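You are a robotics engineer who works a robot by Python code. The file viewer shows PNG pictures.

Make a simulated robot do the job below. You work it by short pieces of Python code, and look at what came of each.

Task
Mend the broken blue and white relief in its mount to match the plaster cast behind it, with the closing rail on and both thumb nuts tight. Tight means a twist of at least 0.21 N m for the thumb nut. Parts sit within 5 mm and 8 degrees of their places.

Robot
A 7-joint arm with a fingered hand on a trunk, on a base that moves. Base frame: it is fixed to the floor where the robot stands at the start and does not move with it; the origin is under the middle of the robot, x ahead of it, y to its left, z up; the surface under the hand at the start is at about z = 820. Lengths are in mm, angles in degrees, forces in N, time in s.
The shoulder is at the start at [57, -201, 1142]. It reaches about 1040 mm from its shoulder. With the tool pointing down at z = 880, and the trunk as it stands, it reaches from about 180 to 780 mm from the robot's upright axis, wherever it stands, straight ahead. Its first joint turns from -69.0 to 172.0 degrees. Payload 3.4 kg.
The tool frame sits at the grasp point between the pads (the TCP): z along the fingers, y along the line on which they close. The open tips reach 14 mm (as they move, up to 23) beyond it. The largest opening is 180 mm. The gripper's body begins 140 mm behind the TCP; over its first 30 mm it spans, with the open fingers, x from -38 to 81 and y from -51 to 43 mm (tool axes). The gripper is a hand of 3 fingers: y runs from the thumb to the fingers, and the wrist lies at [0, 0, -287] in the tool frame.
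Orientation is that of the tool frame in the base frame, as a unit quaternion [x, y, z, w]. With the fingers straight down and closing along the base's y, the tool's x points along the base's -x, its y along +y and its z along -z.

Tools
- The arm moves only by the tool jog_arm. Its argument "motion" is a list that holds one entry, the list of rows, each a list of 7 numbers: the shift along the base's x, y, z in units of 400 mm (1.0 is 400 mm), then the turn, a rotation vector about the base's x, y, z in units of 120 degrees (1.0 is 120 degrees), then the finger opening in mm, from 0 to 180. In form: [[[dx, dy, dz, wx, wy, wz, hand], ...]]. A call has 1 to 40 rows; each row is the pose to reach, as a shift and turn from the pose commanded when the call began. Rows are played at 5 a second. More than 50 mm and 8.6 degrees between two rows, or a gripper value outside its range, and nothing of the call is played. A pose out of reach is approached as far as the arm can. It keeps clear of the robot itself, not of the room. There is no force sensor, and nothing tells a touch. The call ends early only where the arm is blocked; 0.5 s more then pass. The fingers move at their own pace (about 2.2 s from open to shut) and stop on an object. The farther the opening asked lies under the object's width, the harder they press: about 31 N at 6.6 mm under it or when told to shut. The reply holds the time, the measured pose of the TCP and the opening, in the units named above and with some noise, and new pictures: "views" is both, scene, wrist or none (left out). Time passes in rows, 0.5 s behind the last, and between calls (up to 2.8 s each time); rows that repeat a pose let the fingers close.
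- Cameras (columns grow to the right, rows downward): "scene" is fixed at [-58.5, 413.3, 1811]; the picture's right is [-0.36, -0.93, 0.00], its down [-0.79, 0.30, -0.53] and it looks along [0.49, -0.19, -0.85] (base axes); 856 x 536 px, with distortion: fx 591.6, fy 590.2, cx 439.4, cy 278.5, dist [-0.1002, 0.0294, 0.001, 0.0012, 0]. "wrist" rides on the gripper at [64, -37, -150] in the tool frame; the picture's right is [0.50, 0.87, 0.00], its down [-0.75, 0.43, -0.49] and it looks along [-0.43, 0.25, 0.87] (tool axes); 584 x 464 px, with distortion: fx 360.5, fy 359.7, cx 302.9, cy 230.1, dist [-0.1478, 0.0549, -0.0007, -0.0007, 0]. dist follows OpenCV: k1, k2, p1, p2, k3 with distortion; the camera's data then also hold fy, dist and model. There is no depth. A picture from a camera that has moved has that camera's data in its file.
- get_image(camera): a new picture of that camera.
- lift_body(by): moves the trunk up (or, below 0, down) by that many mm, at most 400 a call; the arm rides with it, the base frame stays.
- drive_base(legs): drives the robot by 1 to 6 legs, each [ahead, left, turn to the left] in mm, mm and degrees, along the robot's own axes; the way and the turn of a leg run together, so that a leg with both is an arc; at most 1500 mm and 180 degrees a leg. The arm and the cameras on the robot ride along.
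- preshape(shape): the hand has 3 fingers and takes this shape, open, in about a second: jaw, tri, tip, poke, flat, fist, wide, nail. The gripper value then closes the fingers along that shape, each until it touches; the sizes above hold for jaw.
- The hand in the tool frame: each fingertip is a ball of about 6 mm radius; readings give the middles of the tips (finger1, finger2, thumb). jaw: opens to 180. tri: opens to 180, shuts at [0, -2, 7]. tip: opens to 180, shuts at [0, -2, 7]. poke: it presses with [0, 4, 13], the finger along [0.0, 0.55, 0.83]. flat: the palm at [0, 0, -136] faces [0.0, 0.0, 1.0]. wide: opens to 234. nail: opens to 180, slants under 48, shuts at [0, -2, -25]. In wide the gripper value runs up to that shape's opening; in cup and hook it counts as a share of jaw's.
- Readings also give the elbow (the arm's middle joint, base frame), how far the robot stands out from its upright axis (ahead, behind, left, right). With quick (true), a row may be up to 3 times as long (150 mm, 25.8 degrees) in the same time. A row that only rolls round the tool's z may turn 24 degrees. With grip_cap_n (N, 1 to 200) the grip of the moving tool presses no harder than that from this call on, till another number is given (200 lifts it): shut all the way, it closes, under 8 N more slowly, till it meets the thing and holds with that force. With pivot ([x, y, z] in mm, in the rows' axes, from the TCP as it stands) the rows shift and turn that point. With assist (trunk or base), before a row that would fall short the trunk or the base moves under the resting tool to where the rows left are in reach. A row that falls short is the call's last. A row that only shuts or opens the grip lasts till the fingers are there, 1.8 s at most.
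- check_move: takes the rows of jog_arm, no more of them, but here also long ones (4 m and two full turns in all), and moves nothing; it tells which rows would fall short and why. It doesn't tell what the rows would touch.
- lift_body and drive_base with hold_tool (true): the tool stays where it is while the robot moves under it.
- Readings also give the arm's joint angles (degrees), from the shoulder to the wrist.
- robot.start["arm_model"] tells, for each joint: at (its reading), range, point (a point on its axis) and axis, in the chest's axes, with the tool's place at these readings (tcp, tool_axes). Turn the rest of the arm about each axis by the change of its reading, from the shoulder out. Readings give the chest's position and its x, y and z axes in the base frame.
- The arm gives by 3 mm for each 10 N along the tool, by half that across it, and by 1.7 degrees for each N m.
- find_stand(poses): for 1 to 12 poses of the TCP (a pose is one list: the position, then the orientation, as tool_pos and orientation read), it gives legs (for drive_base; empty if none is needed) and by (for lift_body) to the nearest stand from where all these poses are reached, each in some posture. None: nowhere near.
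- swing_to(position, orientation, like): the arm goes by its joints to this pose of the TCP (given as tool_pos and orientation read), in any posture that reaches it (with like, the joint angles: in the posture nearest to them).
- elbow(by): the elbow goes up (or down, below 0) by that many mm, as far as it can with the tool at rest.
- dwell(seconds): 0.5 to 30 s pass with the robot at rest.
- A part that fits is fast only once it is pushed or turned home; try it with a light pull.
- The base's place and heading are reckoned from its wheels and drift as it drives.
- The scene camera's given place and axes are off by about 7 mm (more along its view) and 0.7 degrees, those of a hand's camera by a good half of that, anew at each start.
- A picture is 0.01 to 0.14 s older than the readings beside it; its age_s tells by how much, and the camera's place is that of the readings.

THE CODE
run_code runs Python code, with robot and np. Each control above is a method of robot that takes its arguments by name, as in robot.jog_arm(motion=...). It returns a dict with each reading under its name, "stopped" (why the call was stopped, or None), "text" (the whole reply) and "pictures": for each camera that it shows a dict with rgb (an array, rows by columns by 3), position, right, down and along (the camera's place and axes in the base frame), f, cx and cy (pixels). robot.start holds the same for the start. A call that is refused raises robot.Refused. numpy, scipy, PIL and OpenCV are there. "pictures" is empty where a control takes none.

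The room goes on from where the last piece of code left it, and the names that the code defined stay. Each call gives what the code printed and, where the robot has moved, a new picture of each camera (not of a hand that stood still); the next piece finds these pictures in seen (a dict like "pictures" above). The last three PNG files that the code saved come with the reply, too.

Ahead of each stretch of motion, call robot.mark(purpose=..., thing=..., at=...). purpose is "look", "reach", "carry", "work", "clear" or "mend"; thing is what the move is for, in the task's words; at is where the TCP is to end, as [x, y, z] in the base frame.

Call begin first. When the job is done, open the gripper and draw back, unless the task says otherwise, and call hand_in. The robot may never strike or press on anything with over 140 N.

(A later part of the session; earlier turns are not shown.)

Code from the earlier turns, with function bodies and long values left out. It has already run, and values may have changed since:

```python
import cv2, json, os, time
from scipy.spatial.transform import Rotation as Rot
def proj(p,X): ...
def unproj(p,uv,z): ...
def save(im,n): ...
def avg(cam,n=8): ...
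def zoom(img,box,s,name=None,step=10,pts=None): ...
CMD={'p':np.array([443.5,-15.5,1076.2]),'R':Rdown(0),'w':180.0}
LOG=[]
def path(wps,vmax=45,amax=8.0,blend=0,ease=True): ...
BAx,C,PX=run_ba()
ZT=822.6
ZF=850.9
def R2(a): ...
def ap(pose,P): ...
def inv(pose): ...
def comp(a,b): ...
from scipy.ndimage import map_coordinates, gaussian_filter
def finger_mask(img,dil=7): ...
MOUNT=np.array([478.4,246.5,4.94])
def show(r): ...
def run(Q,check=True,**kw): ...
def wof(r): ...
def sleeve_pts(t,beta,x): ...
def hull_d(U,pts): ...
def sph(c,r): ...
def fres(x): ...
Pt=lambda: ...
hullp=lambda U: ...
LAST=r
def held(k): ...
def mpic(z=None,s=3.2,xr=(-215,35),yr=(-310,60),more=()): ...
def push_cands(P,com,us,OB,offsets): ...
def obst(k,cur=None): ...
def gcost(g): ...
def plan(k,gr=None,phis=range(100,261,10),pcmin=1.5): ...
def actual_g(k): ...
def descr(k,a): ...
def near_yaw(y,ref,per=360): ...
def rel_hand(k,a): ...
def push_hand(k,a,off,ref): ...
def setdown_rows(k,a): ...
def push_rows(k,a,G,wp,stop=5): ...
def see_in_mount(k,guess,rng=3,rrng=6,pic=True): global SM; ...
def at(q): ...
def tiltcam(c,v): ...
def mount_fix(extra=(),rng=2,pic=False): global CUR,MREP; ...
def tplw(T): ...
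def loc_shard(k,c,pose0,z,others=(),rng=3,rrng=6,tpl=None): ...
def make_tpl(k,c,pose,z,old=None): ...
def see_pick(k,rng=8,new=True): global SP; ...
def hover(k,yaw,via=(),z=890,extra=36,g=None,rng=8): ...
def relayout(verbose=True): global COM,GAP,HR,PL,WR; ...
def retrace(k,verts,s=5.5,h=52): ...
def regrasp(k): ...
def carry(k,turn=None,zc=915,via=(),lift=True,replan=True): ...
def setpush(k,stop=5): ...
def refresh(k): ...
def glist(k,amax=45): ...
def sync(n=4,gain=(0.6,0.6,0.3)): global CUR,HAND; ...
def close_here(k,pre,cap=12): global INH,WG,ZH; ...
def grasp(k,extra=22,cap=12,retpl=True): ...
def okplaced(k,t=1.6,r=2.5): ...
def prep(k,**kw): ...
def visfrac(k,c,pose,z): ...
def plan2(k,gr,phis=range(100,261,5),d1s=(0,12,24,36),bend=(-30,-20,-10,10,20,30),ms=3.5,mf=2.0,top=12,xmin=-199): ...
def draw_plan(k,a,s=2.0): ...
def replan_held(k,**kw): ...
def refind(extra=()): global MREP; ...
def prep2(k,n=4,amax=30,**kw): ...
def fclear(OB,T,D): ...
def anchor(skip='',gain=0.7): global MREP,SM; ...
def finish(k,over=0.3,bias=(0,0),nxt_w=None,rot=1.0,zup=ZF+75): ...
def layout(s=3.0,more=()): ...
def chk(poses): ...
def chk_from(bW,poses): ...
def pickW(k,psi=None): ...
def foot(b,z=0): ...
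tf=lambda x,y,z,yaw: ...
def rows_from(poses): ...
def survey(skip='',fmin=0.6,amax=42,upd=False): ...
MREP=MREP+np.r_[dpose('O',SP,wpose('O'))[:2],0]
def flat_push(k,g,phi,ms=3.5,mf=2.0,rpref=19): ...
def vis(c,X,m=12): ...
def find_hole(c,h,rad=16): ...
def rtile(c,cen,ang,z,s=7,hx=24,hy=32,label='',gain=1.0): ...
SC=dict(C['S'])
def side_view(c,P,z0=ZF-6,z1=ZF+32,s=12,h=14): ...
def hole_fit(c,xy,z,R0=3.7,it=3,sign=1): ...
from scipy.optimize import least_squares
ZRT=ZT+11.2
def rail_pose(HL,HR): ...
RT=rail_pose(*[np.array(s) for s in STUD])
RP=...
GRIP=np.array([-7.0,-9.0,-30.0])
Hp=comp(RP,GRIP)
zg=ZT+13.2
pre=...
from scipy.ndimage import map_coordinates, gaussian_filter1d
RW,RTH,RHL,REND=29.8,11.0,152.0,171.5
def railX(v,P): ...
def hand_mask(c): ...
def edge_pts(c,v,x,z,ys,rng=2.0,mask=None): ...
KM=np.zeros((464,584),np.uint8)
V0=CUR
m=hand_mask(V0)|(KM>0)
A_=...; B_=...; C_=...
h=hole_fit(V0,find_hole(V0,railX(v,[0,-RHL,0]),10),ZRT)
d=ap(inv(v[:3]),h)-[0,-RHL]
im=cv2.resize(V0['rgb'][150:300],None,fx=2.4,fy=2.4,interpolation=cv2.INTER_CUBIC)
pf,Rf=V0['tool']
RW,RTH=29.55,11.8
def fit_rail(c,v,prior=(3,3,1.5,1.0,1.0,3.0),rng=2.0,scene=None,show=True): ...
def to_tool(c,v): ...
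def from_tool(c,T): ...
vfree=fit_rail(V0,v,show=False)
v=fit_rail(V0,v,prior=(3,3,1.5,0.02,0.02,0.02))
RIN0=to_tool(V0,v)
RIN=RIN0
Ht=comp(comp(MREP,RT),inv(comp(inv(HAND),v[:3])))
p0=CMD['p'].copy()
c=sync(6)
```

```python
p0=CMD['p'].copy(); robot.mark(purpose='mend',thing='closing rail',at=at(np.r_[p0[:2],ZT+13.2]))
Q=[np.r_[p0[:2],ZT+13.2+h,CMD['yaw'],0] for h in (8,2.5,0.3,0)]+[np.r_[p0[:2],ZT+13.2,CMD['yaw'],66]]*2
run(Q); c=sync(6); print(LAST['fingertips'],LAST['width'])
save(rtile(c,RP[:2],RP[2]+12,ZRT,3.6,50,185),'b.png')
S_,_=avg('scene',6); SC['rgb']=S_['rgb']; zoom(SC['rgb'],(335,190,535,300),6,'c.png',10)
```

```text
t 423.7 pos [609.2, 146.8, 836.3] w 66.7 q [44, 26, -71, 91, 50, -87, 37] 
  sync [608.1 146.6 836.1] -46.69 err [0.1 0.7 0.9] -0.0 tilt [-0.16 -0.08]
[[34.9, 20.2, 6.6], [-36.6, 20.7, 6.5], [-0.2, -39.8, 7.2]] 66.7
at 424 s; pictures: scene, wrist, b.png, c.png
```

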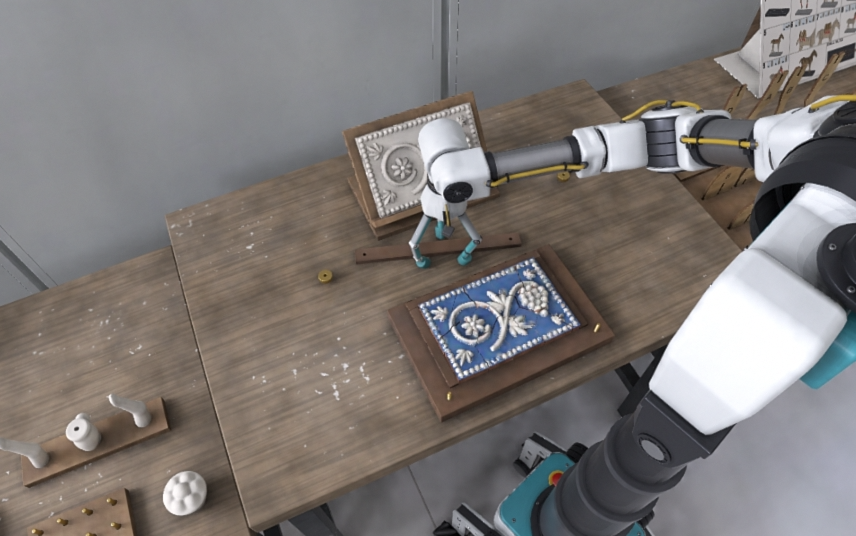

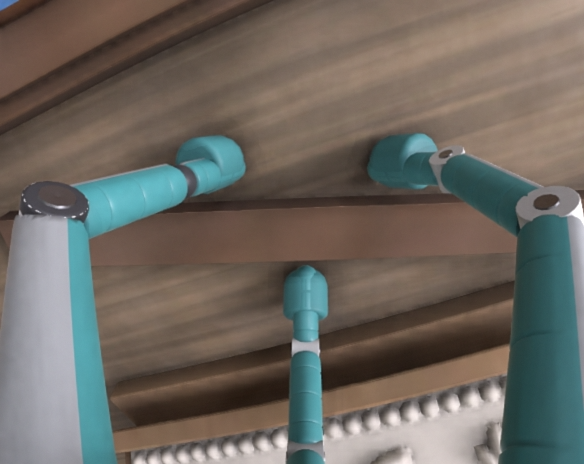

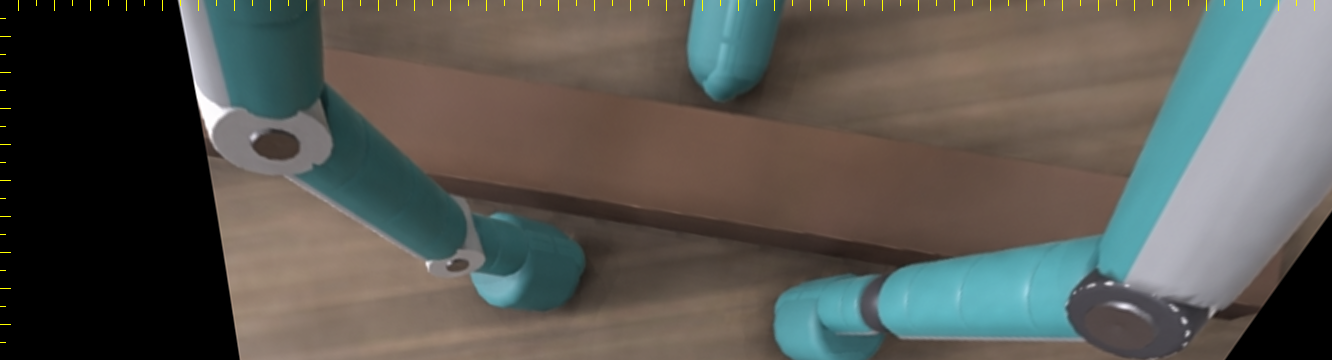

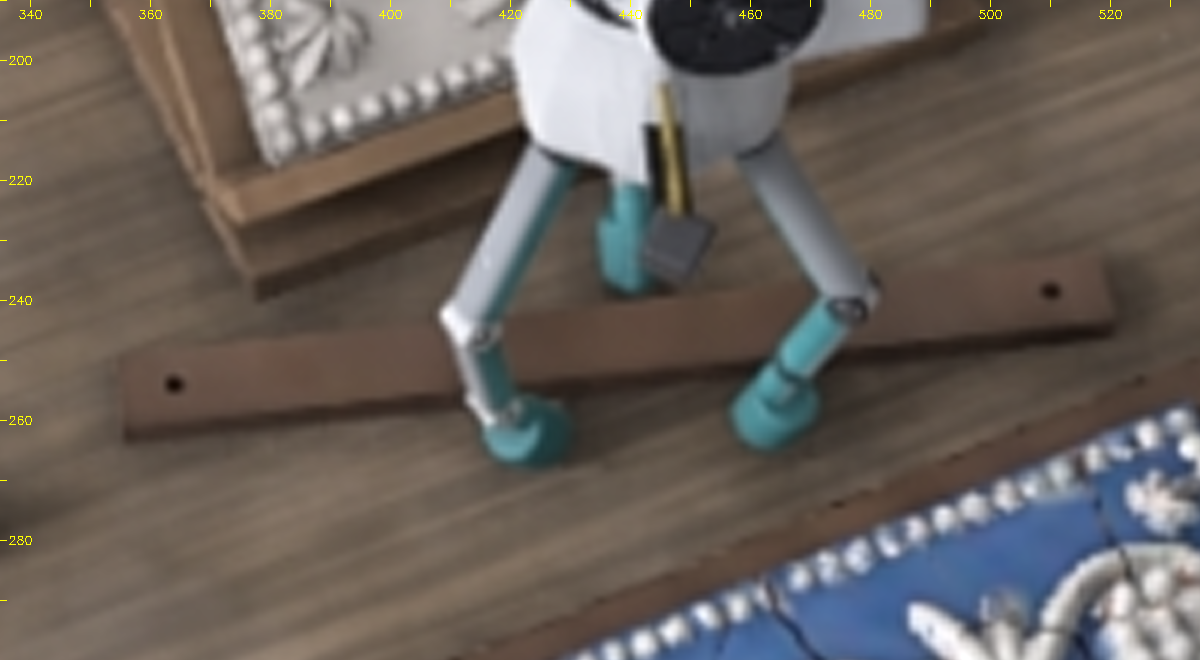

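```python
KM0=KM.copy()
def scene_holes(v,img=None):
    c=dict(C['S']); c['rgb']=img if img is not None else avg('scene',8)[0]['rgb']; out=[]
    TRW=comp(MOUNT,inv(MREP)); g=c['rgb'].astype(float).sum(2)
    for y in (RHL,-RHL):
        X=railX(v,[0,y,0]); u=proj(c,np.r_[ap(TRW,X[:2]),X[2]][None])[0]; i,j=int(round(u[1])),int(round(u[0])); w=g[i-4:i+5,j-4:j+5]; k=np.unravel_index(gaussian_filter(w,0.8).argmin(),w.shape); i+=k[0]-4; j+=k[1]-4
        w=g[i-3:i+4,j-3:j+4]; w=np.clip(np.median(np.r_[w[0],w[-1],w[:,0],w[:,-1]])*0.93-w,0,None); Y,X_=np.mgrid[-3:4,-3:4]; out.append(np.array([j+(w*X_).sum()/w.sum(),i+(w*Y).sum()/w.sum()]))
    return out,c
us,c_=scene_holes(np.r_[621,153,-14.3,ZRT,0,0],SC['rgb']); TWR=comp(MREP,inv(MOUNT)); hs=[ap(TWR,unproj(c_,u,ZRT)[:2]) for u in us]; RP=rail_pose(*hs); print(us,RP,np.linalg.norm(hs[0]-hs[1]))
v=np.r_[RP,ZRT,0,0]; m=hand_mask(CUR)
for it in range(2):
    A_=edge_pts(CUR,v,RW/2,0,np.arange(-100,85,4),2.5,m); k=np.polyfit(A_[:,0],A_[:,1],1); v[:2]+=R2(v[2])@[k[1],0]; v[2]-=np.degrees(k[0])
print(v,len(A_)); RP=v[:3].copy()
Hp=comp(RP,np.array([-6.0,-9.0,-30])); zg=ZT+12.9; print(Hp,HAND)
robot.mark(purpose='mend',thing='closing rail',at=at(np.r_[Hp[:2],zg]))
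q=np.r_[Hp[:2],zg,Hp[2],66]; run([q,q,np.r_[q[:4],35],np.r_[q[:4],35],np.r_[q[:4],35]],grip_cap_n=15); c=sync(6); print(LAST['fingertips'],LAST['width'])
save(rtile(c,RP[:2],RP[2],ZRT,3.6,50,185),'b.png')
```

```text
[array([364.00939656, 254.05887535]), array([510.04419316, 238.83473344])] [623.41727865 152.76258987 -14.05052225] 303.2924168585063
[623.86642637 152.65011515 -13.94481487 833.8          0.
   0.        ] 44
[615.87437157 145.36128396 -43.94481487] [608.08777661 146.63192497 -46.68839364]
t 426.2 pos [616.9, 147.4, 836.4] w 34.9 q [45, 26, -72, 90, 50, -86, 34] 
  sync [616.  146.  835.7] -43.92 err [0.2 1.1 0.8] 0.0 tilt [ 0.03 -0.16]
[[18.5, 10.2, 5.8], [-24.1, 13.5, 7.1], [0.2, -20.0, 7.3]] 34.9
at 426 s; pictures: scene, wrist, b.png
```

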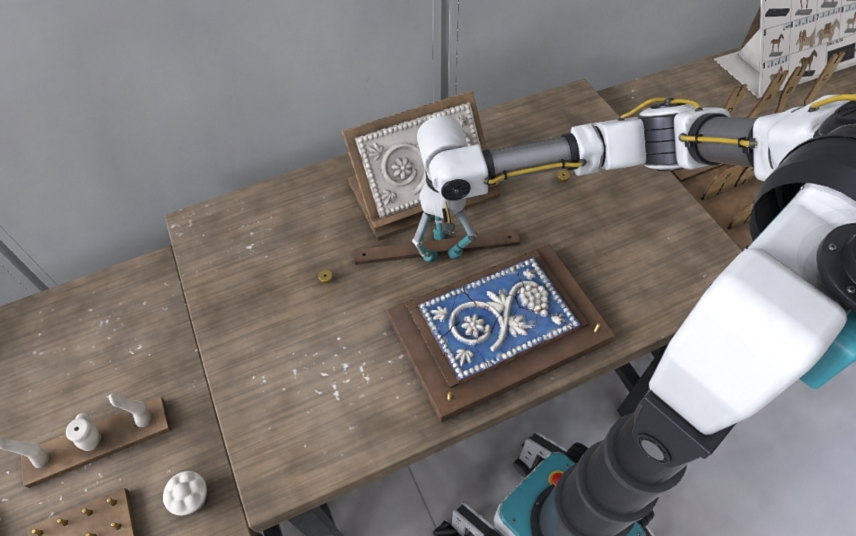

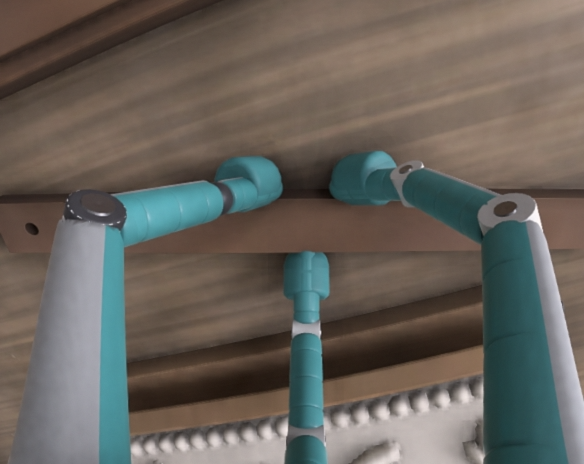

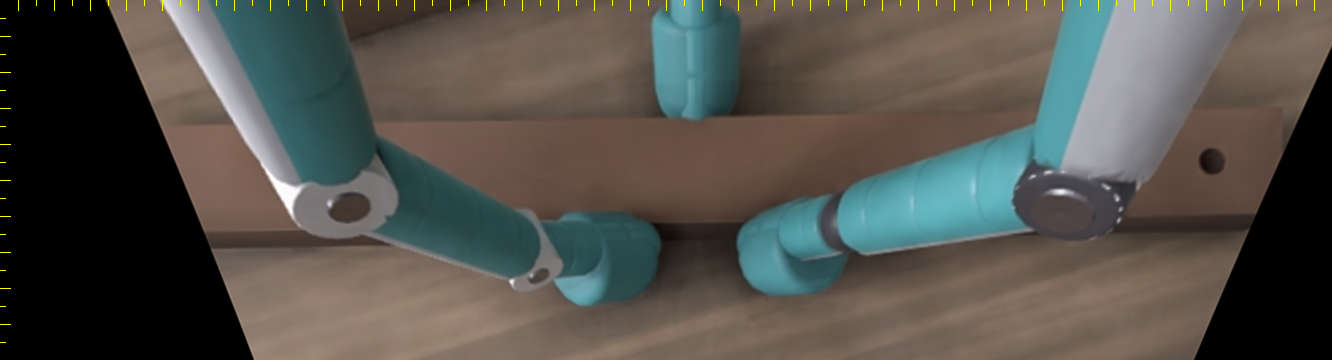

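```python
KM=np.zeros((464,584),np.uint8)
for poly in ([(60,184),(130,184),(134,463),(8,463)],[(474,188),(544,188),(583,420),(583,463),(478,463)],[(385,152),(425,156),(495,190),(482,248),(395,205)]): cv2.fillPoly(KM,[np.array(poly)],1)
V0=CUR; v=np.r_[RP[:2]+R2(RP[2])@[2.8,0],RP[2]+0.8,ZRT,0,0]
v=fit_rail(V0,v,prior=(3,3,1.5,0.02,0.02,0.02),rng=2.5); RIN0=to_tool(V0,v); RIN=RIN0; US0,_=scene_holes(v); VS0=v.copy()
Ht=comp(comp(MREP,RT),inv(comp(inv(HAND),v[:3]))); print(Ht)
robot.mark(purpose='carry',thing='closing rail',at=at(np.r_[Ht[:2],ZF+32]))
p0=CMD['p'].copy(); run([np.r_[p0[:2],p0[2]+h,CMD['yaw'],35] for h in (3,9,15)]); c=sync(6); print(LAST['fingertips'],LAST['width'])
v1=fit_rail(c,from_tool(c,RIN),rng=3)
```

```text
rail [626.59 152.39 -12.98 833.8   -0.     0.  ] moved [ 0.01  0.41  0.17 -0.   -0.    0.  ] sd [0.04 0.1  0.02 0.02 0.02 0.02] n [44, 15, 14] rms 0.65 hole r 3.6
[304.92422812  98.36819995 -26.49922822]
t 427.4 pos [616.4, 145.8, 850.8] w 36.5 q [46, 27, -71, 92, 51, -88, 34] 
  sync [615.7 145.4 850.9] -44.02 err [-0.5 -1.   0.4] -0.2 tilt [ 0.04 -0.22]
[[21.4, 11.2, 7.2], [-23.6, 13.9, 7.9], [0.1, -21.2, 7.3]] 36.5
  rail [629.05 164.13 -16.71 846.16  -9.33   2.06] moved [ 2.78 12.38 -3.64 -2.76 -9.28  2.04] sd [0.34 1.1  0.26 0.8  0.53 0.77] n [36, 15, 16] rms 4.03 hole r 3.45
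at 427 s; pictures: scene, wrist, a.png
```

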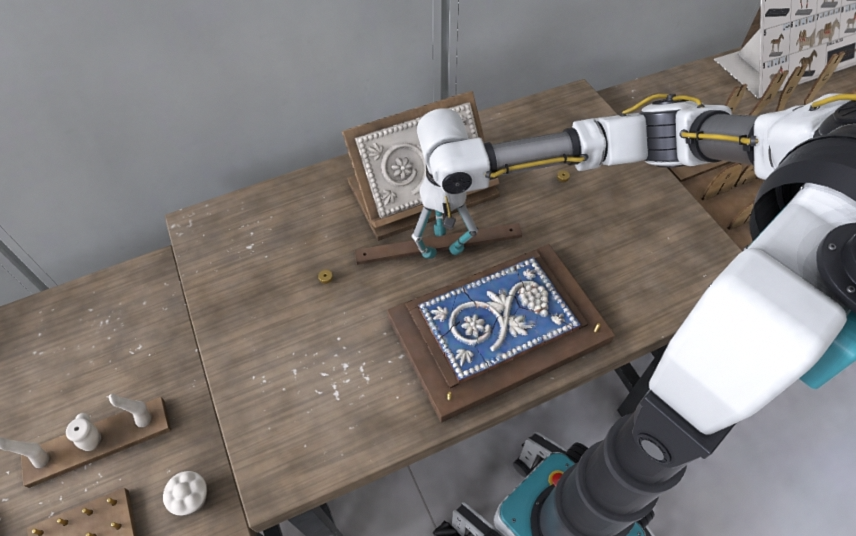

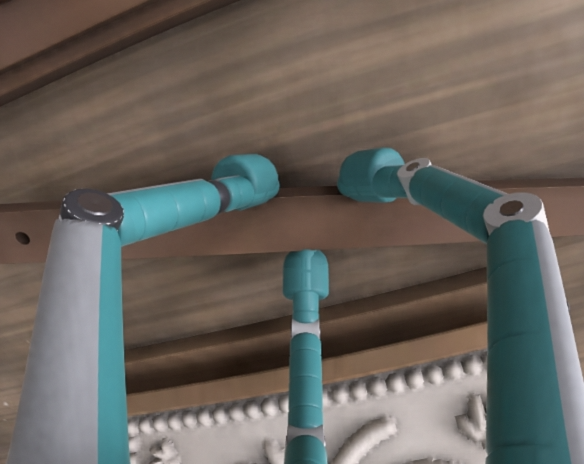

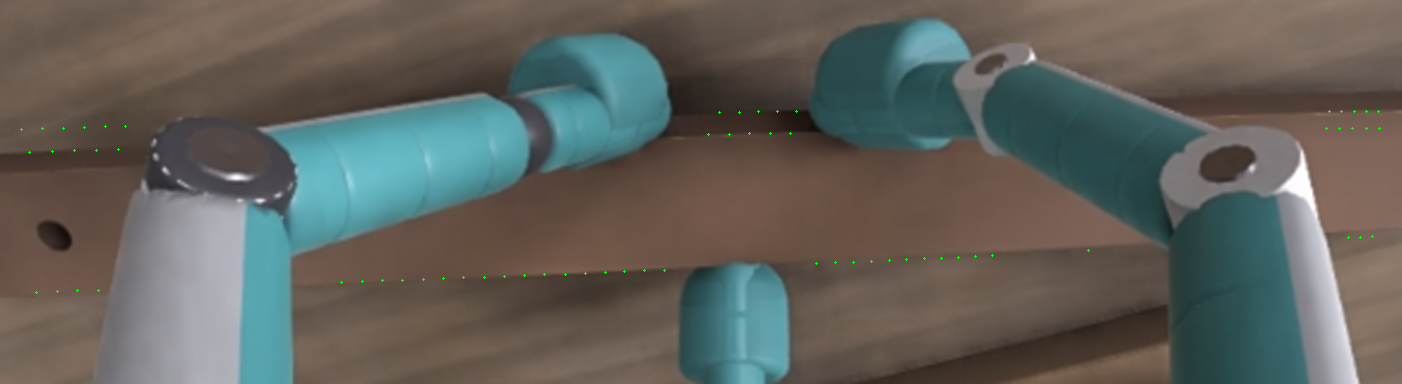

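```python
def scene_proj(v):
    TRW=comp(MOUNT,inv(MREP)); X=railX(v,[[0,RHL,0],[0,-RHL,0]]); return proj(C['S'],np.c_[ap(TRW,X[:,:2]),X[:,2]])
SB0=np.array(US0)-scene_proj(VS0); print(SB0)
def quick_rail(c,v,img=None):
    us,_=scene_holes(v,img); X=railX(v,[0,-RHL,0]); h=hole_fit(c,find_hole(c,X,12),X[2],3.6); hu=proj(c,np.r_[h,X[2]][None])[0]; v0=v.copy()
    f=lambda q:np.r_[((scene_proj(q)+SB0-us)/0.2).ravel(),(proj(c,railX(q,[[0,-RHL,0]]))[0]-hu)/0.2,(q-v0)/[2,2,3,2,4,2]]
    o=least_squares(f,v); print('  quick',o.x.round(2),(o.x-v0).round(2),o.fun[:6].round(1)); return o.x
v=quick_rail(CUR,from_tool(CUR,RIN)); v1=fit_rail(CUR,v,prior=(3,3,1.5,2,2,3),rng=1.8)
print(railX(v1,[[0,REND,-RTH],[0,-REND,-RTH]])[:,2]-ZT)
```

```text
[[-0.12347372  0.18639195]
 [-0.63236907  0.36757891]]
  quick [ 6.2470e+02  1.5132e+02 -1.2010e+01  8.4833e+02 -3.0300e+00  3.0000e-02] [-1.58 -0.44  1.06 -0.59 -2.98 -0.  ] [ 0.2 -0.1 -0.4  1.3 -0.1  0.3]
  rail [625.52 150.52 -12.29 846.75  -3.41   1.91] moved [ 0.82 -0.8  -0.28 -1.58 -0.38  1.88] sd [0.13 0.56 0.09 0.32 0.19 0.33] n [43, 15, 25] rms 0.57 hole r 3.75
[ 2.1793099  22.57548214]
at 427 s; pictures: a.png
```

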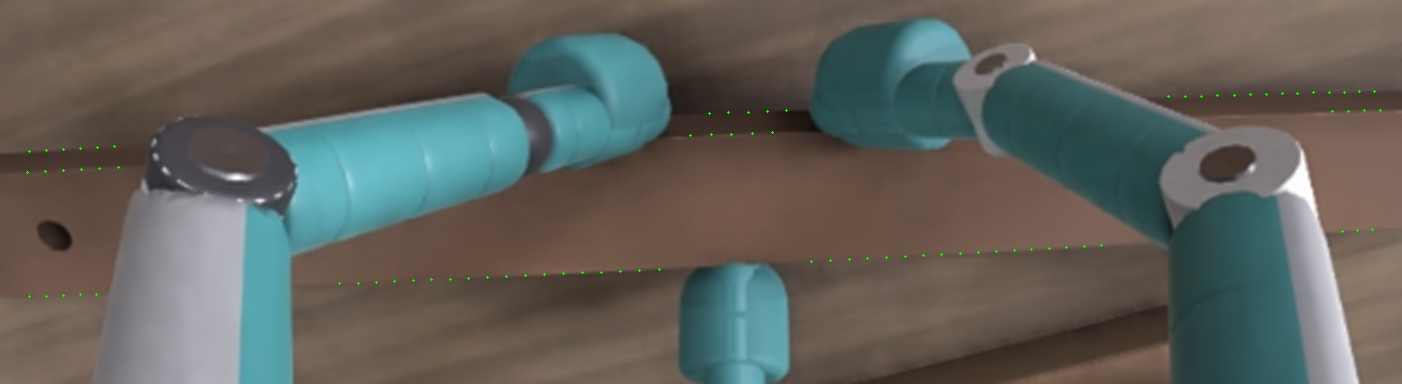

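```python
p0=CMD['p'].copy(); y0=CMD['yaw']; RPg=np.r_[v1[:2],-12.6]; Hp=comp(RPg,np.array([-6.5,0,90.0])); print(Hp)
robot.mark(purpose='mend',thing='closing rail',at=at(np.r_[Hp[:2],ZT+13]))
Q=[np.r_[p0[:2],ZT+14.3+h,y0,35] for h in (7,2,0)]+[np.r_[p0[:2],ZT+14.3,y0,66]]*2+[np.r_[p0[:2],ZT+14.3+h,y0,66] for h in (8,19)]
n=15; Q+=[np.r_[p0[:2]+(Hp[:2]-p0[:2])*i/n,ZT+38+4*np.sin(np.pi*i/n),y0+(Hp[2]-y0)*i/n,66] for i in range(1,n+1)]
run(Q); c=sync(6); print(LAST['fingertips'],LAST['width'])
v=np.r_[RPg,ZRT,0,0]; KM=np.zeros((464,584),np.uint8)
for poly in ([(15,178),(95,178),(105,463),(0,463)],[(512,182),(583,182),(583,463),(503,463)],[(425,143),(470,143),(530,185),(515,240),(432,195)]): cv2.fillPoly(KM,[np.array(poly)],1)
us,c_=scene_holes(v); TWR=comp(MREP,inv(MOUNT)); hs=[ap(TWR,unproj(c_,u-b,ZRT)[:2]) for u,b in zip(us,SB0)]; RP=rail_pose(*hs); print(us,RP,np.linalg.norm(hs[0]-hs[1]))
save(rtile(CUR,RP[:2],RP[2],ZRT,3.6,50,185),'b.png')
```

```text
[619.17638708 151.93337531  77.4       ]
t 433.3 pos [619.2, 152.9, 860.7] w 64.5 q [60, 30, -90, 93, 63, -78, -80] 
  sync [619.2 152.4 860.5] 77.46 err [ 0.1  0.8 -0.3] 0.1 tilt [-0.12 -0.19]
[[34.1, 18.7, 6.9], [-34.0, 20.2, 7.4], [0.3, -38.7, 8.6]] 64.5
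[array([364.07862773, 254.56593625]), array([509.38332633, 236.23140366])] [626.48635815 151.05499004 -12.45188369] 304.5515927112667
at 433 s; pictures: scene, wrist, b.png
```

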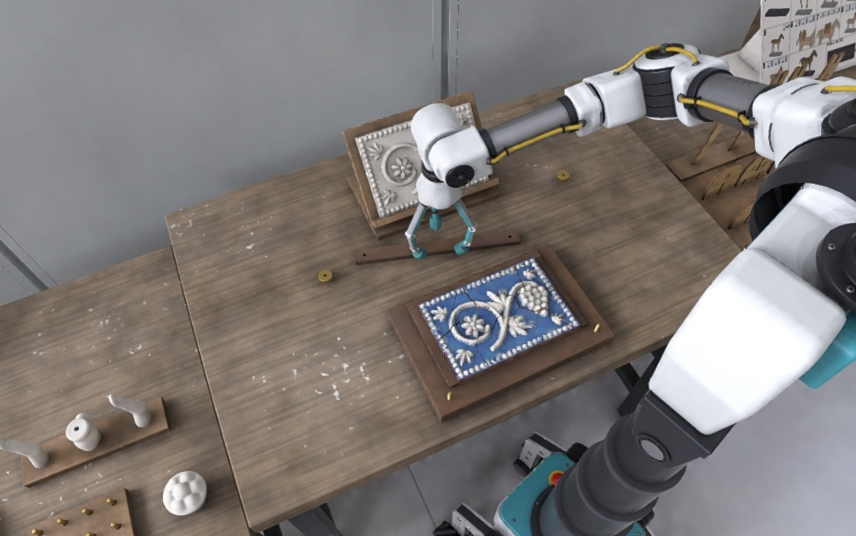

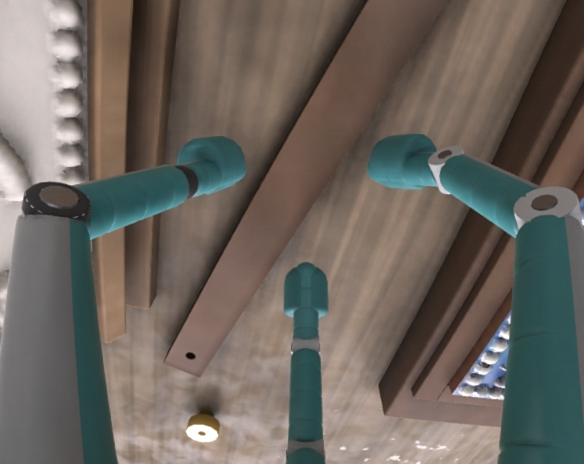

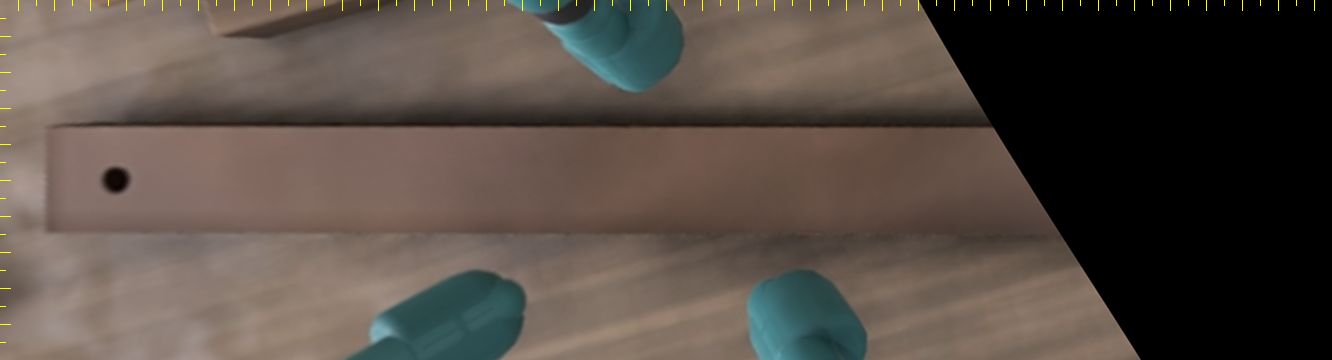

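```python
def fit_rail(c,v,prior=(3,3,1.5,1.0,1.0,3.0),rng=2.0,us=None,show=True,hs=1,wsc=0.25):
    v0=np.array(v,float); v=v0.copy(); m=hand_mask(c)|(KM>0); ys=np.arange(-168,169,4)
    for it in range(3):
        Es=[(x,z,edge_pts(c,v,x,z,ys,rng if it==0 else 1.3,m)) for x,z in ((RW/2,0),(-RW/2,0))]
        X=railX(v,[0,hs*RHL,0]); h=hole_fit(c,find_hole(c,X,8) if it==0 else X[:2],X[2],3.6); hu=proj(c,np.r_[h,X[2]][None])[0]
        def res(q):
            r=[]
            for x,z,E in Es:
                if len(E): 
                    a=proj(c,railX(q,np.c_[np.full(len(E),x),E[:,0],np.full(len(E),z)])); b=proj(c,railX(q,np.c_[np.full(len(E),x),E[:,0]+1,np.full(len(E),z)])); t=b-a; t/=np.linalg.norm(t,axis=1)[:,None]; d=E[:,3:]-a
                    r.append((d[:,0]*t[:,1]-d[:,1]*t[:,0])/0.5*np.minimum(E[:,2]/20,1))
            r.append((proj(c,railX(q,[[0,hs*RHL,0]]))[0]-hu)/0.15); r.append((q-v0)/prior)
            if us is not None:
                for u,p_,b in zip(us,scene_proj(q),SB0):
                    if u is not None: r.append((p_+b-u)/wsc)
            return np.concatenate(r)
        o=least_squares(res,v,loss='soft_l1'); v=o.x
    sd=np.sqrt(np.diag(np.linalg.inv(o.jac.T@o.jac))); print('  rail',v.round(2).tolist(),'moved',(v-v0).round(2),'sd',sd.round(2),'n',[len(E) for _,_,E in Es],'rms',np.sqrt(np.mean(o.fun**2)).round(2),'hole r',round(hole_fit.r,2))
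    fit_rail.Es=Es
    if show:
        im=cv2.resize(c['rgb'],None,fx=2,fy=2,interpolation=cv2.INTER_CUBIC)
        for x,z,E in Es:
            for u in proj(c,railX(v,np.c_[np.full(len(E),x),E[:,0],np.full(len(E),z)])): cv2.circle(im,(int((u[0]+.5)*2),int((u[1]+.5)*2)),1,(0,255,0),-1)
        u=proj(c,railX(v,[[0,hs*RHL,0]]))[0]; cv2.circle(im,(int((u[0]+.5)*2),int((u[1]+.5)*2)),1,(0,255,0),-1); save(im,'a.png')
    return v
v=fit_rail(CUR,np.r_[RP,ZRT,0,0],prior=(3,3,1.5,0.02,0.02,0.02)); RP=v[:3].copy()
Hp=comp(RP,np.array([-6.0,0,90.0])); zg=ZT+12.8; print(Hp,HAND)
robot.mark(purpose='mend',thing='closing rail',at=at(np.r_[Hp[:2],zg]))
Q=[np.r_[Hp[:2],zg+h,Hp[2],64] for h in (17,8,2.5,0,0)]; q=np.r_[Q[-1][:4],30]
run(Q+[q,q,q],grip_cap_n=20); c=sync(6); print(LAST['fingertips'],LAST['width'])
save(rtile(c,RP[:2],RP[2],ZRT,3.6,50,185),'b.png')
```

```text
rail [626.67, 151.93, -12.51, 833.8, 0.0, -0.0] moved [ 0.18  0.88 -0.06  0.    0.   -0.  ] sd [0.05 0.17 0.02 0.02 0.02 0.02] n [64, 69] rms 0.38 hole r 3.53
[620.81018504 153.23059587  77.48570888] [619.21358021 152.38587341  77.45658328]
t 436.2 pos [621.5, 153.6, 835.0] w 31.3 q [58, 28, -90, 90, 62, -76, -81] 
  sync [621.2 153.3 835.5] 77.34 err [0.7 0.1 0.3] -0.2 tilt [-0.18 -0.13]
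[[6.3, 11.9, 3.6], [-7.6, 11.9, 4.4], [-0.1, -26.4, 7.3]] 31.3
at 436 s; pictures: scene, wrist, a.png, b.png
```

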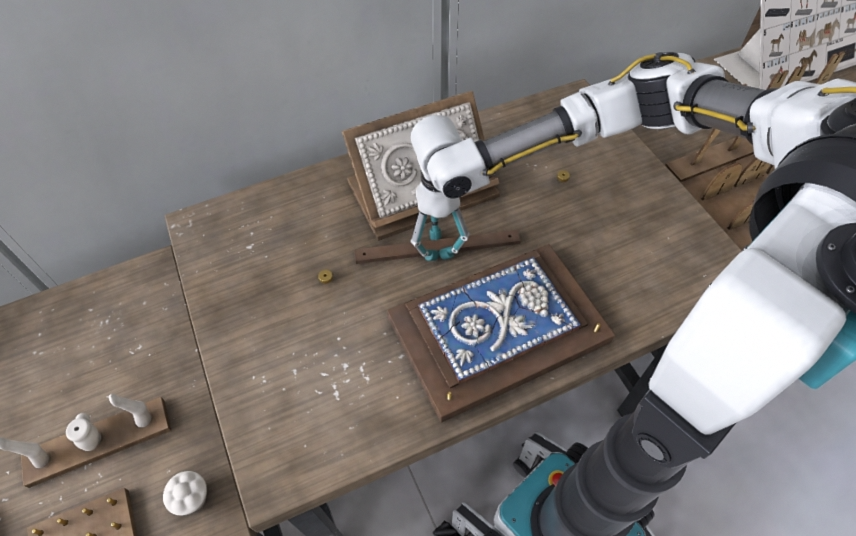

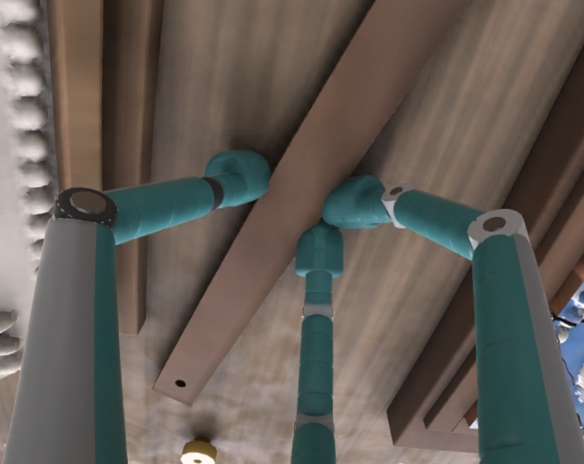

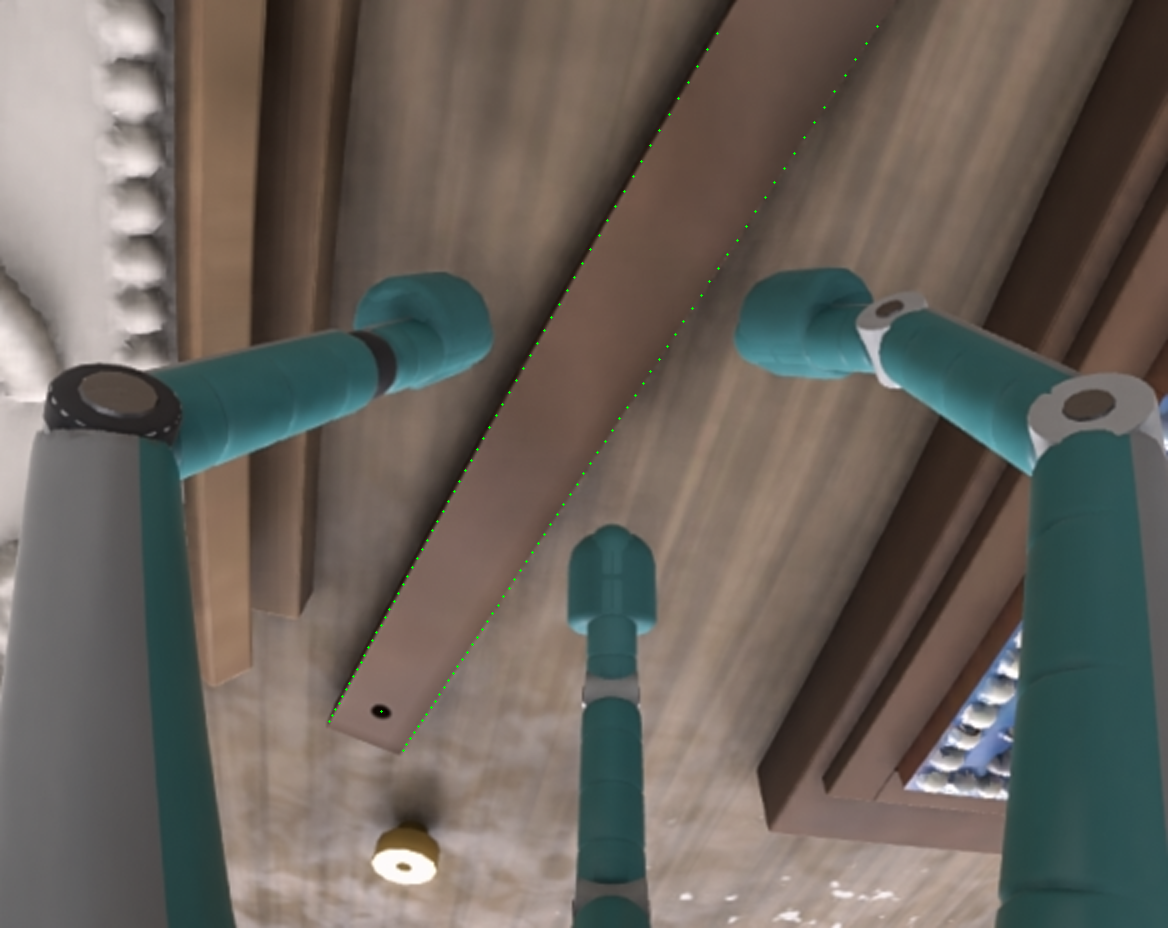

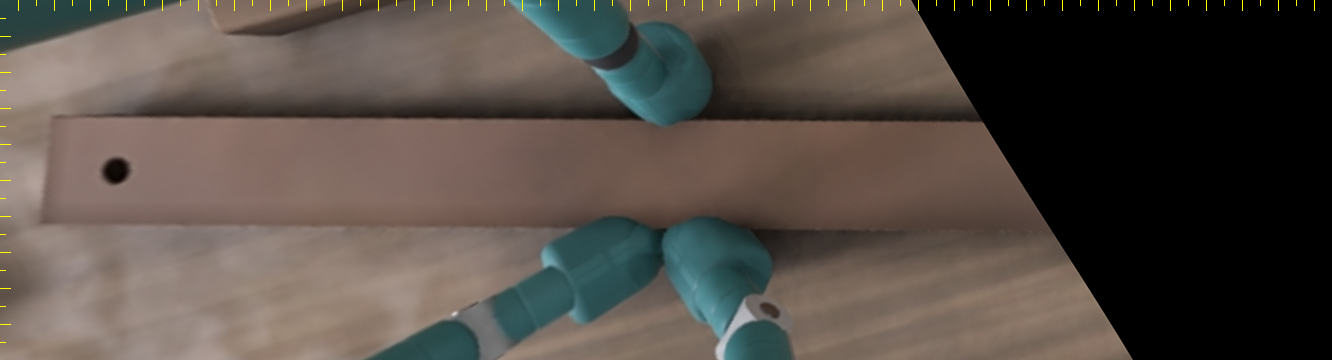

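```python
def end_pts(c,v,rng=2.5):
    rr=np.arange(-rng,rng+1e-6,0.05); out=[]
    for x in np.arange(-12,12.1,3):
        P=np.stack(np.broadcast_arrays(x+np.linspace(-1.5,1.5,5)[:,None],REND+rr[None],0),-1); uv=proj(c,railX(v,P))
        s=np.stack([map_coordinates(c['rgb'][...,k].astype(float),[uv[...,1],uv[...,0]],order=1).mean(0) for k in range(3)],1)
        d=np.linalg.norm(gaussian_filter1d(s,10,axis=0,order=1,mode='nearest'),axis=1)*20; j=d.argmax(); out.append((x,rr[j],d[j]))
    return np.array(out)
KM=np.zeros((464,584),np.uint8)
for poly in ([(50,182),(122,182),(130,463),(0,463)],[(464,204),(535,204),(583,440),(583,463),(470,463)],[(378,180),(415,180),(485,215),(475,265),(385,225)]): cv2.fillPoly(KM,[np.array(poly)],1)
us,_=scene_holes(np.r_[RP,ZRT,0,0])
v=fit_rail(CUR,np.r_[RP[:2]+R2(RP[2])@[1.8,0],RP[2]-0.3,ZRT+0.8,0,-3],prior=(3,3,1.5,0.4,0.05,1),us=us); print(end_pts(CUR,v,4).round(2).tolist())
RIN=to_tool(CUR,v); VG=v.copy(); VGc=CUR
Ht=comp(comp(MREP,RT),inv(comp(inv(HAND),v[:3]))); print(Ht)
robot.mark(purpose='carry',thing='closing rail',at=at(np.r_[Ht[:2],ZF+32]))
p0=CMD['p'].copy(); run([np.r_[p0[:2],p0[2]+h,CMD['yaw'],30] for h in (3,9,15)]); c=sync(6); print(LAST['fingertips'],LAST['width'])
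def quick_rail(c,v,img=None,hs=1):
    us,_=scene_holes(v,img); X=railX(v,[0,hs*RHL,0]); h=hole_fit(c,find_hole(c,X,14),X[2],3.6); hu=proj(c,np.r_[h,X[2]][None])[0]; v0=v.copy()
    f=lambda q:np.r_[((scene_proj(q)+SB0-us)/0.2).ravel(),(proj(c,railX(q,[[0,hs*RHL,0]]))[0]-hu)/0.2,(q-v0)/[2,2,3,2,4,2]]
    o=least_squares(f,v); print('  quick',o.x.round(2).tolist(),(o.x-v0).round(2),o.fun[:6].round(1)); return o.x,us
v,us=quick_rail(CUR,from_tool(CUR,RIN)); v1=fit_rail(CUR,v,prior=(3,3,1.5,2,2,3),rng=1.8,us=us); print(end_pts(CUR,v1,4).round(2).tolist())
```

```text
rail [628.54, 151.06, -12.85, 834.75, -0.01, -3.95] moved [ 0.11 -0.48 -0.03  0.15 -0.01 -0.95] sd [0.06 0.35 0.02 0.25 0.05 0.91] n [56, 53] rms 0.44 hole r 3.58
[[-12.0, 0.05, 18.95], [-9.0, 0.05, 29.25], [-6.0, 0.05, 39.74], [-3.0, -0.0, 41.54], [0.0, -0.05, 33.97], [3.0, 0.1, 23.77], [6.0, 0.1, 14.31], [9.0, 0.1, 9.09], [12.0, 0.2, 11.79]]
[305.48356428 107.5921755   94.63255557]
t 437.5 pos [621.3, 152.1, 849.5] w 31.8 q [59, 29, -90, 92, 62, -76, -80] 
  sync [621.  152.2 850.3] 77.3 err [-0.4 -1.8 -0.5] -0.1 tilt [-0.01  0.32]
[[4.5, 11.2, 3.2], [-6.2, 10.9, 2.6], [-0.1, -26.4, 7.3]] 31.8
  quick [628.58, 150.73, -13.21, 850.03, 0.82, -3.88] [ 0.28  0.73 -0.31  0.42  0.35  0.  ] [ 0.2  0.1 -0.1  0.  -0.   0. ]
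  rail [629.05, 150.65, -13.04, 850.03, 0.8, -4.01] moved [ 0.47 -0.09  0.17  0.   -0.02 -0.14] sd [0.09 0.35 0.04 0.42 0.15 1.32] n [57, 53] rms 0.54 hole r 3.59
[[-12.0, -0.0, 34.43], [-9.0, -0.05, 28.51], [-6.0, 0.05, 28.35], [-3.0, 0.15, 21.55], [0.0, 0.2, 19.25], [3.0, 0.15, 23.1], [6.0, 0.05, 22.47], [9.0, 0.1, 21.71], [12.0, 0.1, 25.25]]
at 438 s; pictures: scene, wrist, a.png
```

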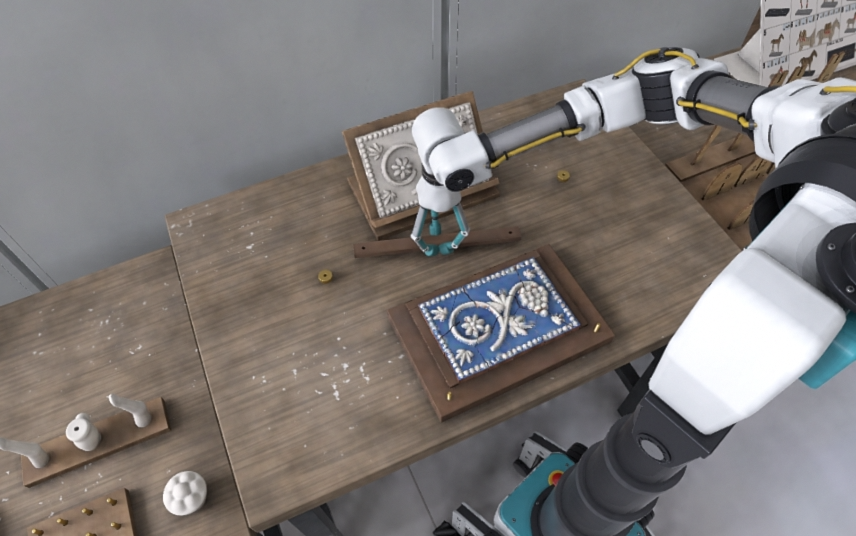

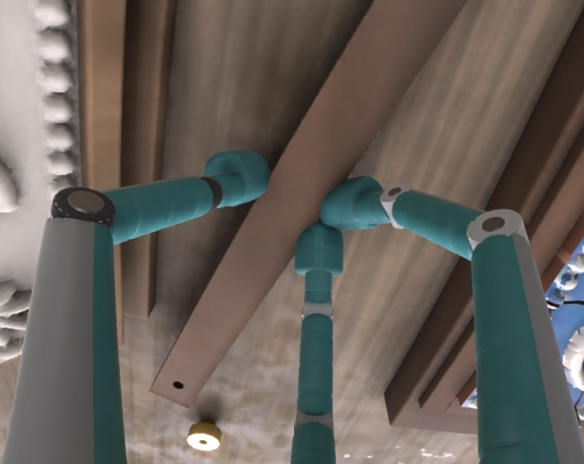

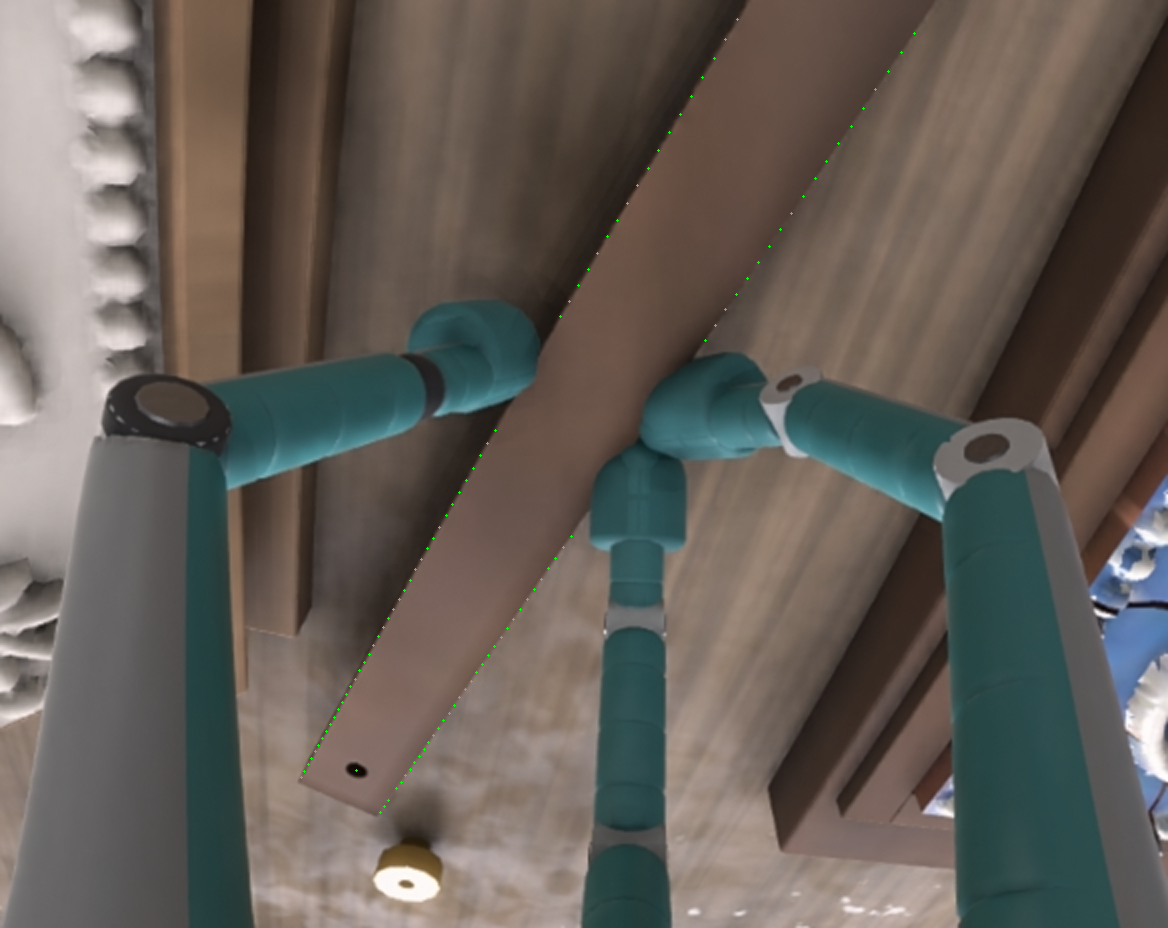

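```python
RIN=to_tool(CUR,v1); V1=v1.copy()
S_,_=avg('scene',24); SC['rgb']=S_['rgb']; SREF=S_['rgb'].copy()
ST=np.array([[-186.5,26.6],[-186.5,-277.4]]); ims=[]
for s_ in ST:
    P=ap(MOUNT,s_); u=proj(SC,np.array([[*P,ZF],[*P,ZF+24]])); m_=u.mean(0); x0,y0=int(m_[0])-10,int(m_[1])-10
    sc=30; M=np.array([[sc,0,-x0*sc],[0,sc,-y0*sc]],float); t=cv2.warpAffine(SC['rgb'],M,(20*sc,20*sc),flags=cv2.INTER_CUBIC)
    an=np.linspace(0,2*np.pi,30)
    for z,r_ in ((ZF,3),(ZF+23.2,3),(ZF+24,2.2)):
        q=(proj(SC,np.c_[P+r_*np.c_[np.cos(an),np.sin(an)],np.full(30,z)])-[x0,y0])*sc; cv2.polylines(t,[np.round(q).astype(np.int32)],True,(0,0,255),1)
    ims.append(t); f=SC['rgb'][y0:y0+21,x0:x0+21].astype(float); yel=f[...,1]-f[...,2]; yel=np.clip(yel-np.median(yel)-4,0,None); Y,X_=np.mgrid[:21,:21]; print(u.round(2),m_.round(2),np.round([x0+(yel*X_).sum()/yel.sum(),y0+(yel*Y).sum()/yel.sum()],2))
save(np.hstack(ims),'a.png')
```

```text
[[448.94 398.66]
 [449.21 393.38]] [449.08 396.02] [448.72 395.2 ]
[[595.47 330.64]
 [598.45 324.44]] [596.96 327.54] [596.72 327.16]
at 438 s; pictures: a.png
```

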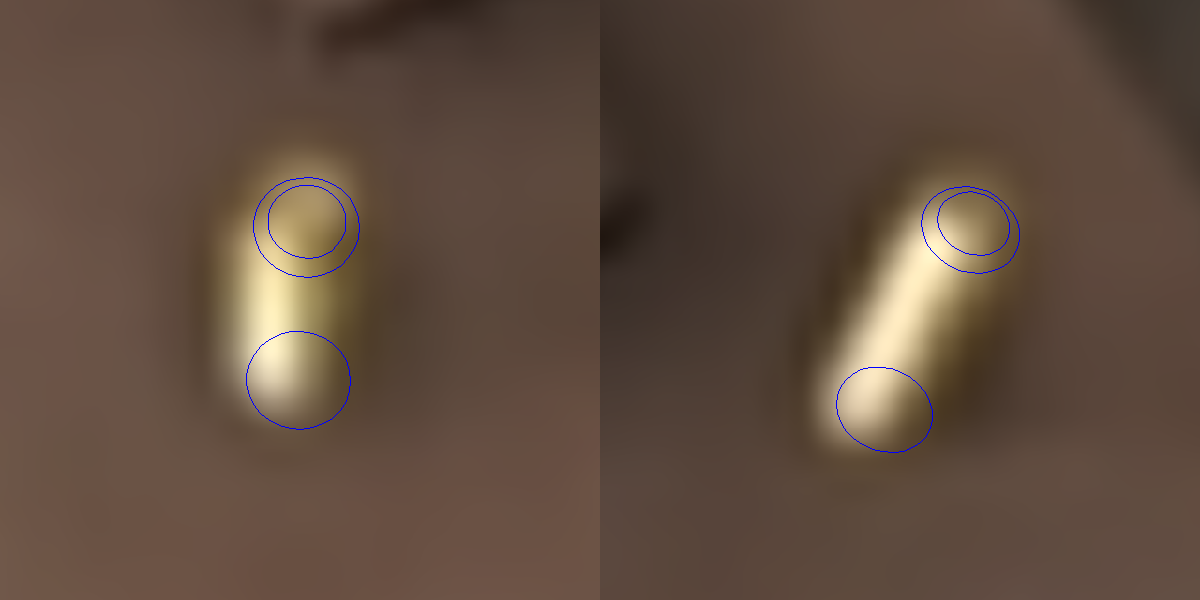

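```python
SBS=np.array([[-0.15,-0.35],[-0.1,-0.2]])
def RM(v): return Rot.from_euler('ZXY',[v[2],v[4],-v[5]],degrees=True).as_matrix()
def rail_rows(vn,vs,ws,tool=None):
    pf,Rf=tool or CUR['tool']; rows=[]
    for v,w in zip(vs,ws):
        Rd=RM(v)@RM(vn).T; p=np.r_[v[:2],v[3]]+Rd@(pf-np.r_[vn[:2],vn[3]]); rv=np.degrees(Rot.from_matrix(Rd).as_rotvec())
        rows.append([float(x) for x in (p-pf)/400]+[float(x) for x in rv/120]+[float(w)])
    return rows,p,Rd
def rail_move(vn,vs,ws=None,purpose='carry',check=True,**kw):
    global LAST
    ws=ws or [CMD['w']]*len(vs); rows,p,Rd=rail_rows(vn,vs,ws); pf,Rf=CUR['tool']
    if check:
        t=robot.check_move(motion=[rows])['text']
        if not t.startswith('every'): raise RuntimeError(t)
    if purpose: robot.mark(purpose=purpose,thing='closing rail',at=at(p))
    r=robot.jog_arm(motion=[rows],**kw); LOG.append(r); LAST=r; show(r)
    CMD.update(p=p,yaw=CMD['yaw']+np.degrees(Rot.from_matrix(Rd).as_rotvec()[2]),w=float(ws[-1]))
    if r['stopped']: print('STOPPED',r['text'])
    return r
RT=rail_pose(*ST); RTW=comp(MREP,RT); print(RTW)
zt=ZF+24+12+RTH; vd=np.r_[RTW,zt,0,0]; vn=V1
way=[vn,np.r_[vn[:3],880,vn[4:]],np.r_[vn[:2]+(vd[:2]-vn[:2])*0.12,vn[2]+1.5,912,vn[4:]*0.8],np.r_[vn[:2]+(vd[:2]-vn[:2])*0.88,vd[2]-0.8,912,0,0],vd]
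D=[way[0]]
for a,b in zip(way[:-1],way[1:]):
    n=int(np.ceil(np.linalg.norm((b-a)[[0,1,3]])/(30 if abs(b[3]-a[3])<1 else 18)*20)); D+=[a+(b-a)*(i+1)/n for i in range(n)]
D=np.array(D); k=24; ker=np.hanning(2*k+3)[1:-1]; ker/=ker.sum(); E=np.vstack([np.repeat(D[:1],2*k,0),D,np.repeat(D[-1:],2*k,0)]); D=np.stack([np.convolve(E[:,j],ker,'valid') for j in range(6)],1)
n=int(np.ceil((len(D)-1)/20)); vs=[np.array([np.interp(x,np.arange(len(D)),D[:,j]) for j in range(6)]) for x in np.linspace(0,len(D)-1,n+1)[1:]]
print(np.round(vs,1).tolist())
rail_move(vn,vs); c=sync(8); print(LAST['fingertips'],LAST['width'])
S_,_=avg('scene',12); zoom(S_['rgb'],(420,290,630,430),6,'b.png',10)
print(from_tool(CUR,RIN).round(2).tolist())
```

```text
[313.17463177 107.55540333   4.35242459]
[[629.0, 150.6, -13.0, 851.6, 0.8, -4.0], [629.0, 150.6, -13.0, 862.9, 0.8, -4.0], [626.6, 150.3, -12.9, 878.6, 0.8, -4.0], [616.2, 148.9, -12.5, 890.8, 0.7, -3.7], [603.2, 147.1, -12.0, 901.8, 0.7, -3.5], [586.7, 144.9, -11.2, 910.2, 0.6, -3.2], [560.7, 141.3, -9.6, 912.0, 0.6, -2.8], [532.2, 137.4, -7.8, 912.0, 0.5, -2.4], [503.7, 133.5, -6.0, 912.0, 0.4, -2.0], [475.2, 129.7, -4.3, 912.0, 0.3, -1.7], [446.7, 125.8, -2.5, 912.0, 0.3, -1.3], [418.3, 121.9, -0.7, 912.0, 0.2, -0.9], [389.8, 118.0, 1.1, 912.0, 0.1, -0.5], [362.1, 114.2, 2.8, 911.7, 0.0, -0.2], [341.1, 111.4, 3.7, 908.3, 0.0, -0.0], [325.2, 109.2, 4.1, 902.9, 0.0, 0.0], [314.6, 107.8, 4.3, 899.2, 0.0, 0.0], [313.2, 107.6, 4.4, 898.7, 0.0, 0.0]]
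t 441.7 pos [305.1, 108.4, 898.0] w 32.5 q [49, 30, -107, 139, 36, -97, -51] 
  sync [304.8 107.8 898.4] 94.58 err [-0.3  1.8 -0.2] -0.1 tilt [ 3.57 -0.29]
[[7.0, 11.9, 3.6], [-6.8, 11.4, 3.9], [-0.4, -25.3, 6.8]] 32.5
[312.98, 108.64, 4.24, 898.58, -0.06, -0.4]
at 442 s; pictures: scene, wrist, b.png
```

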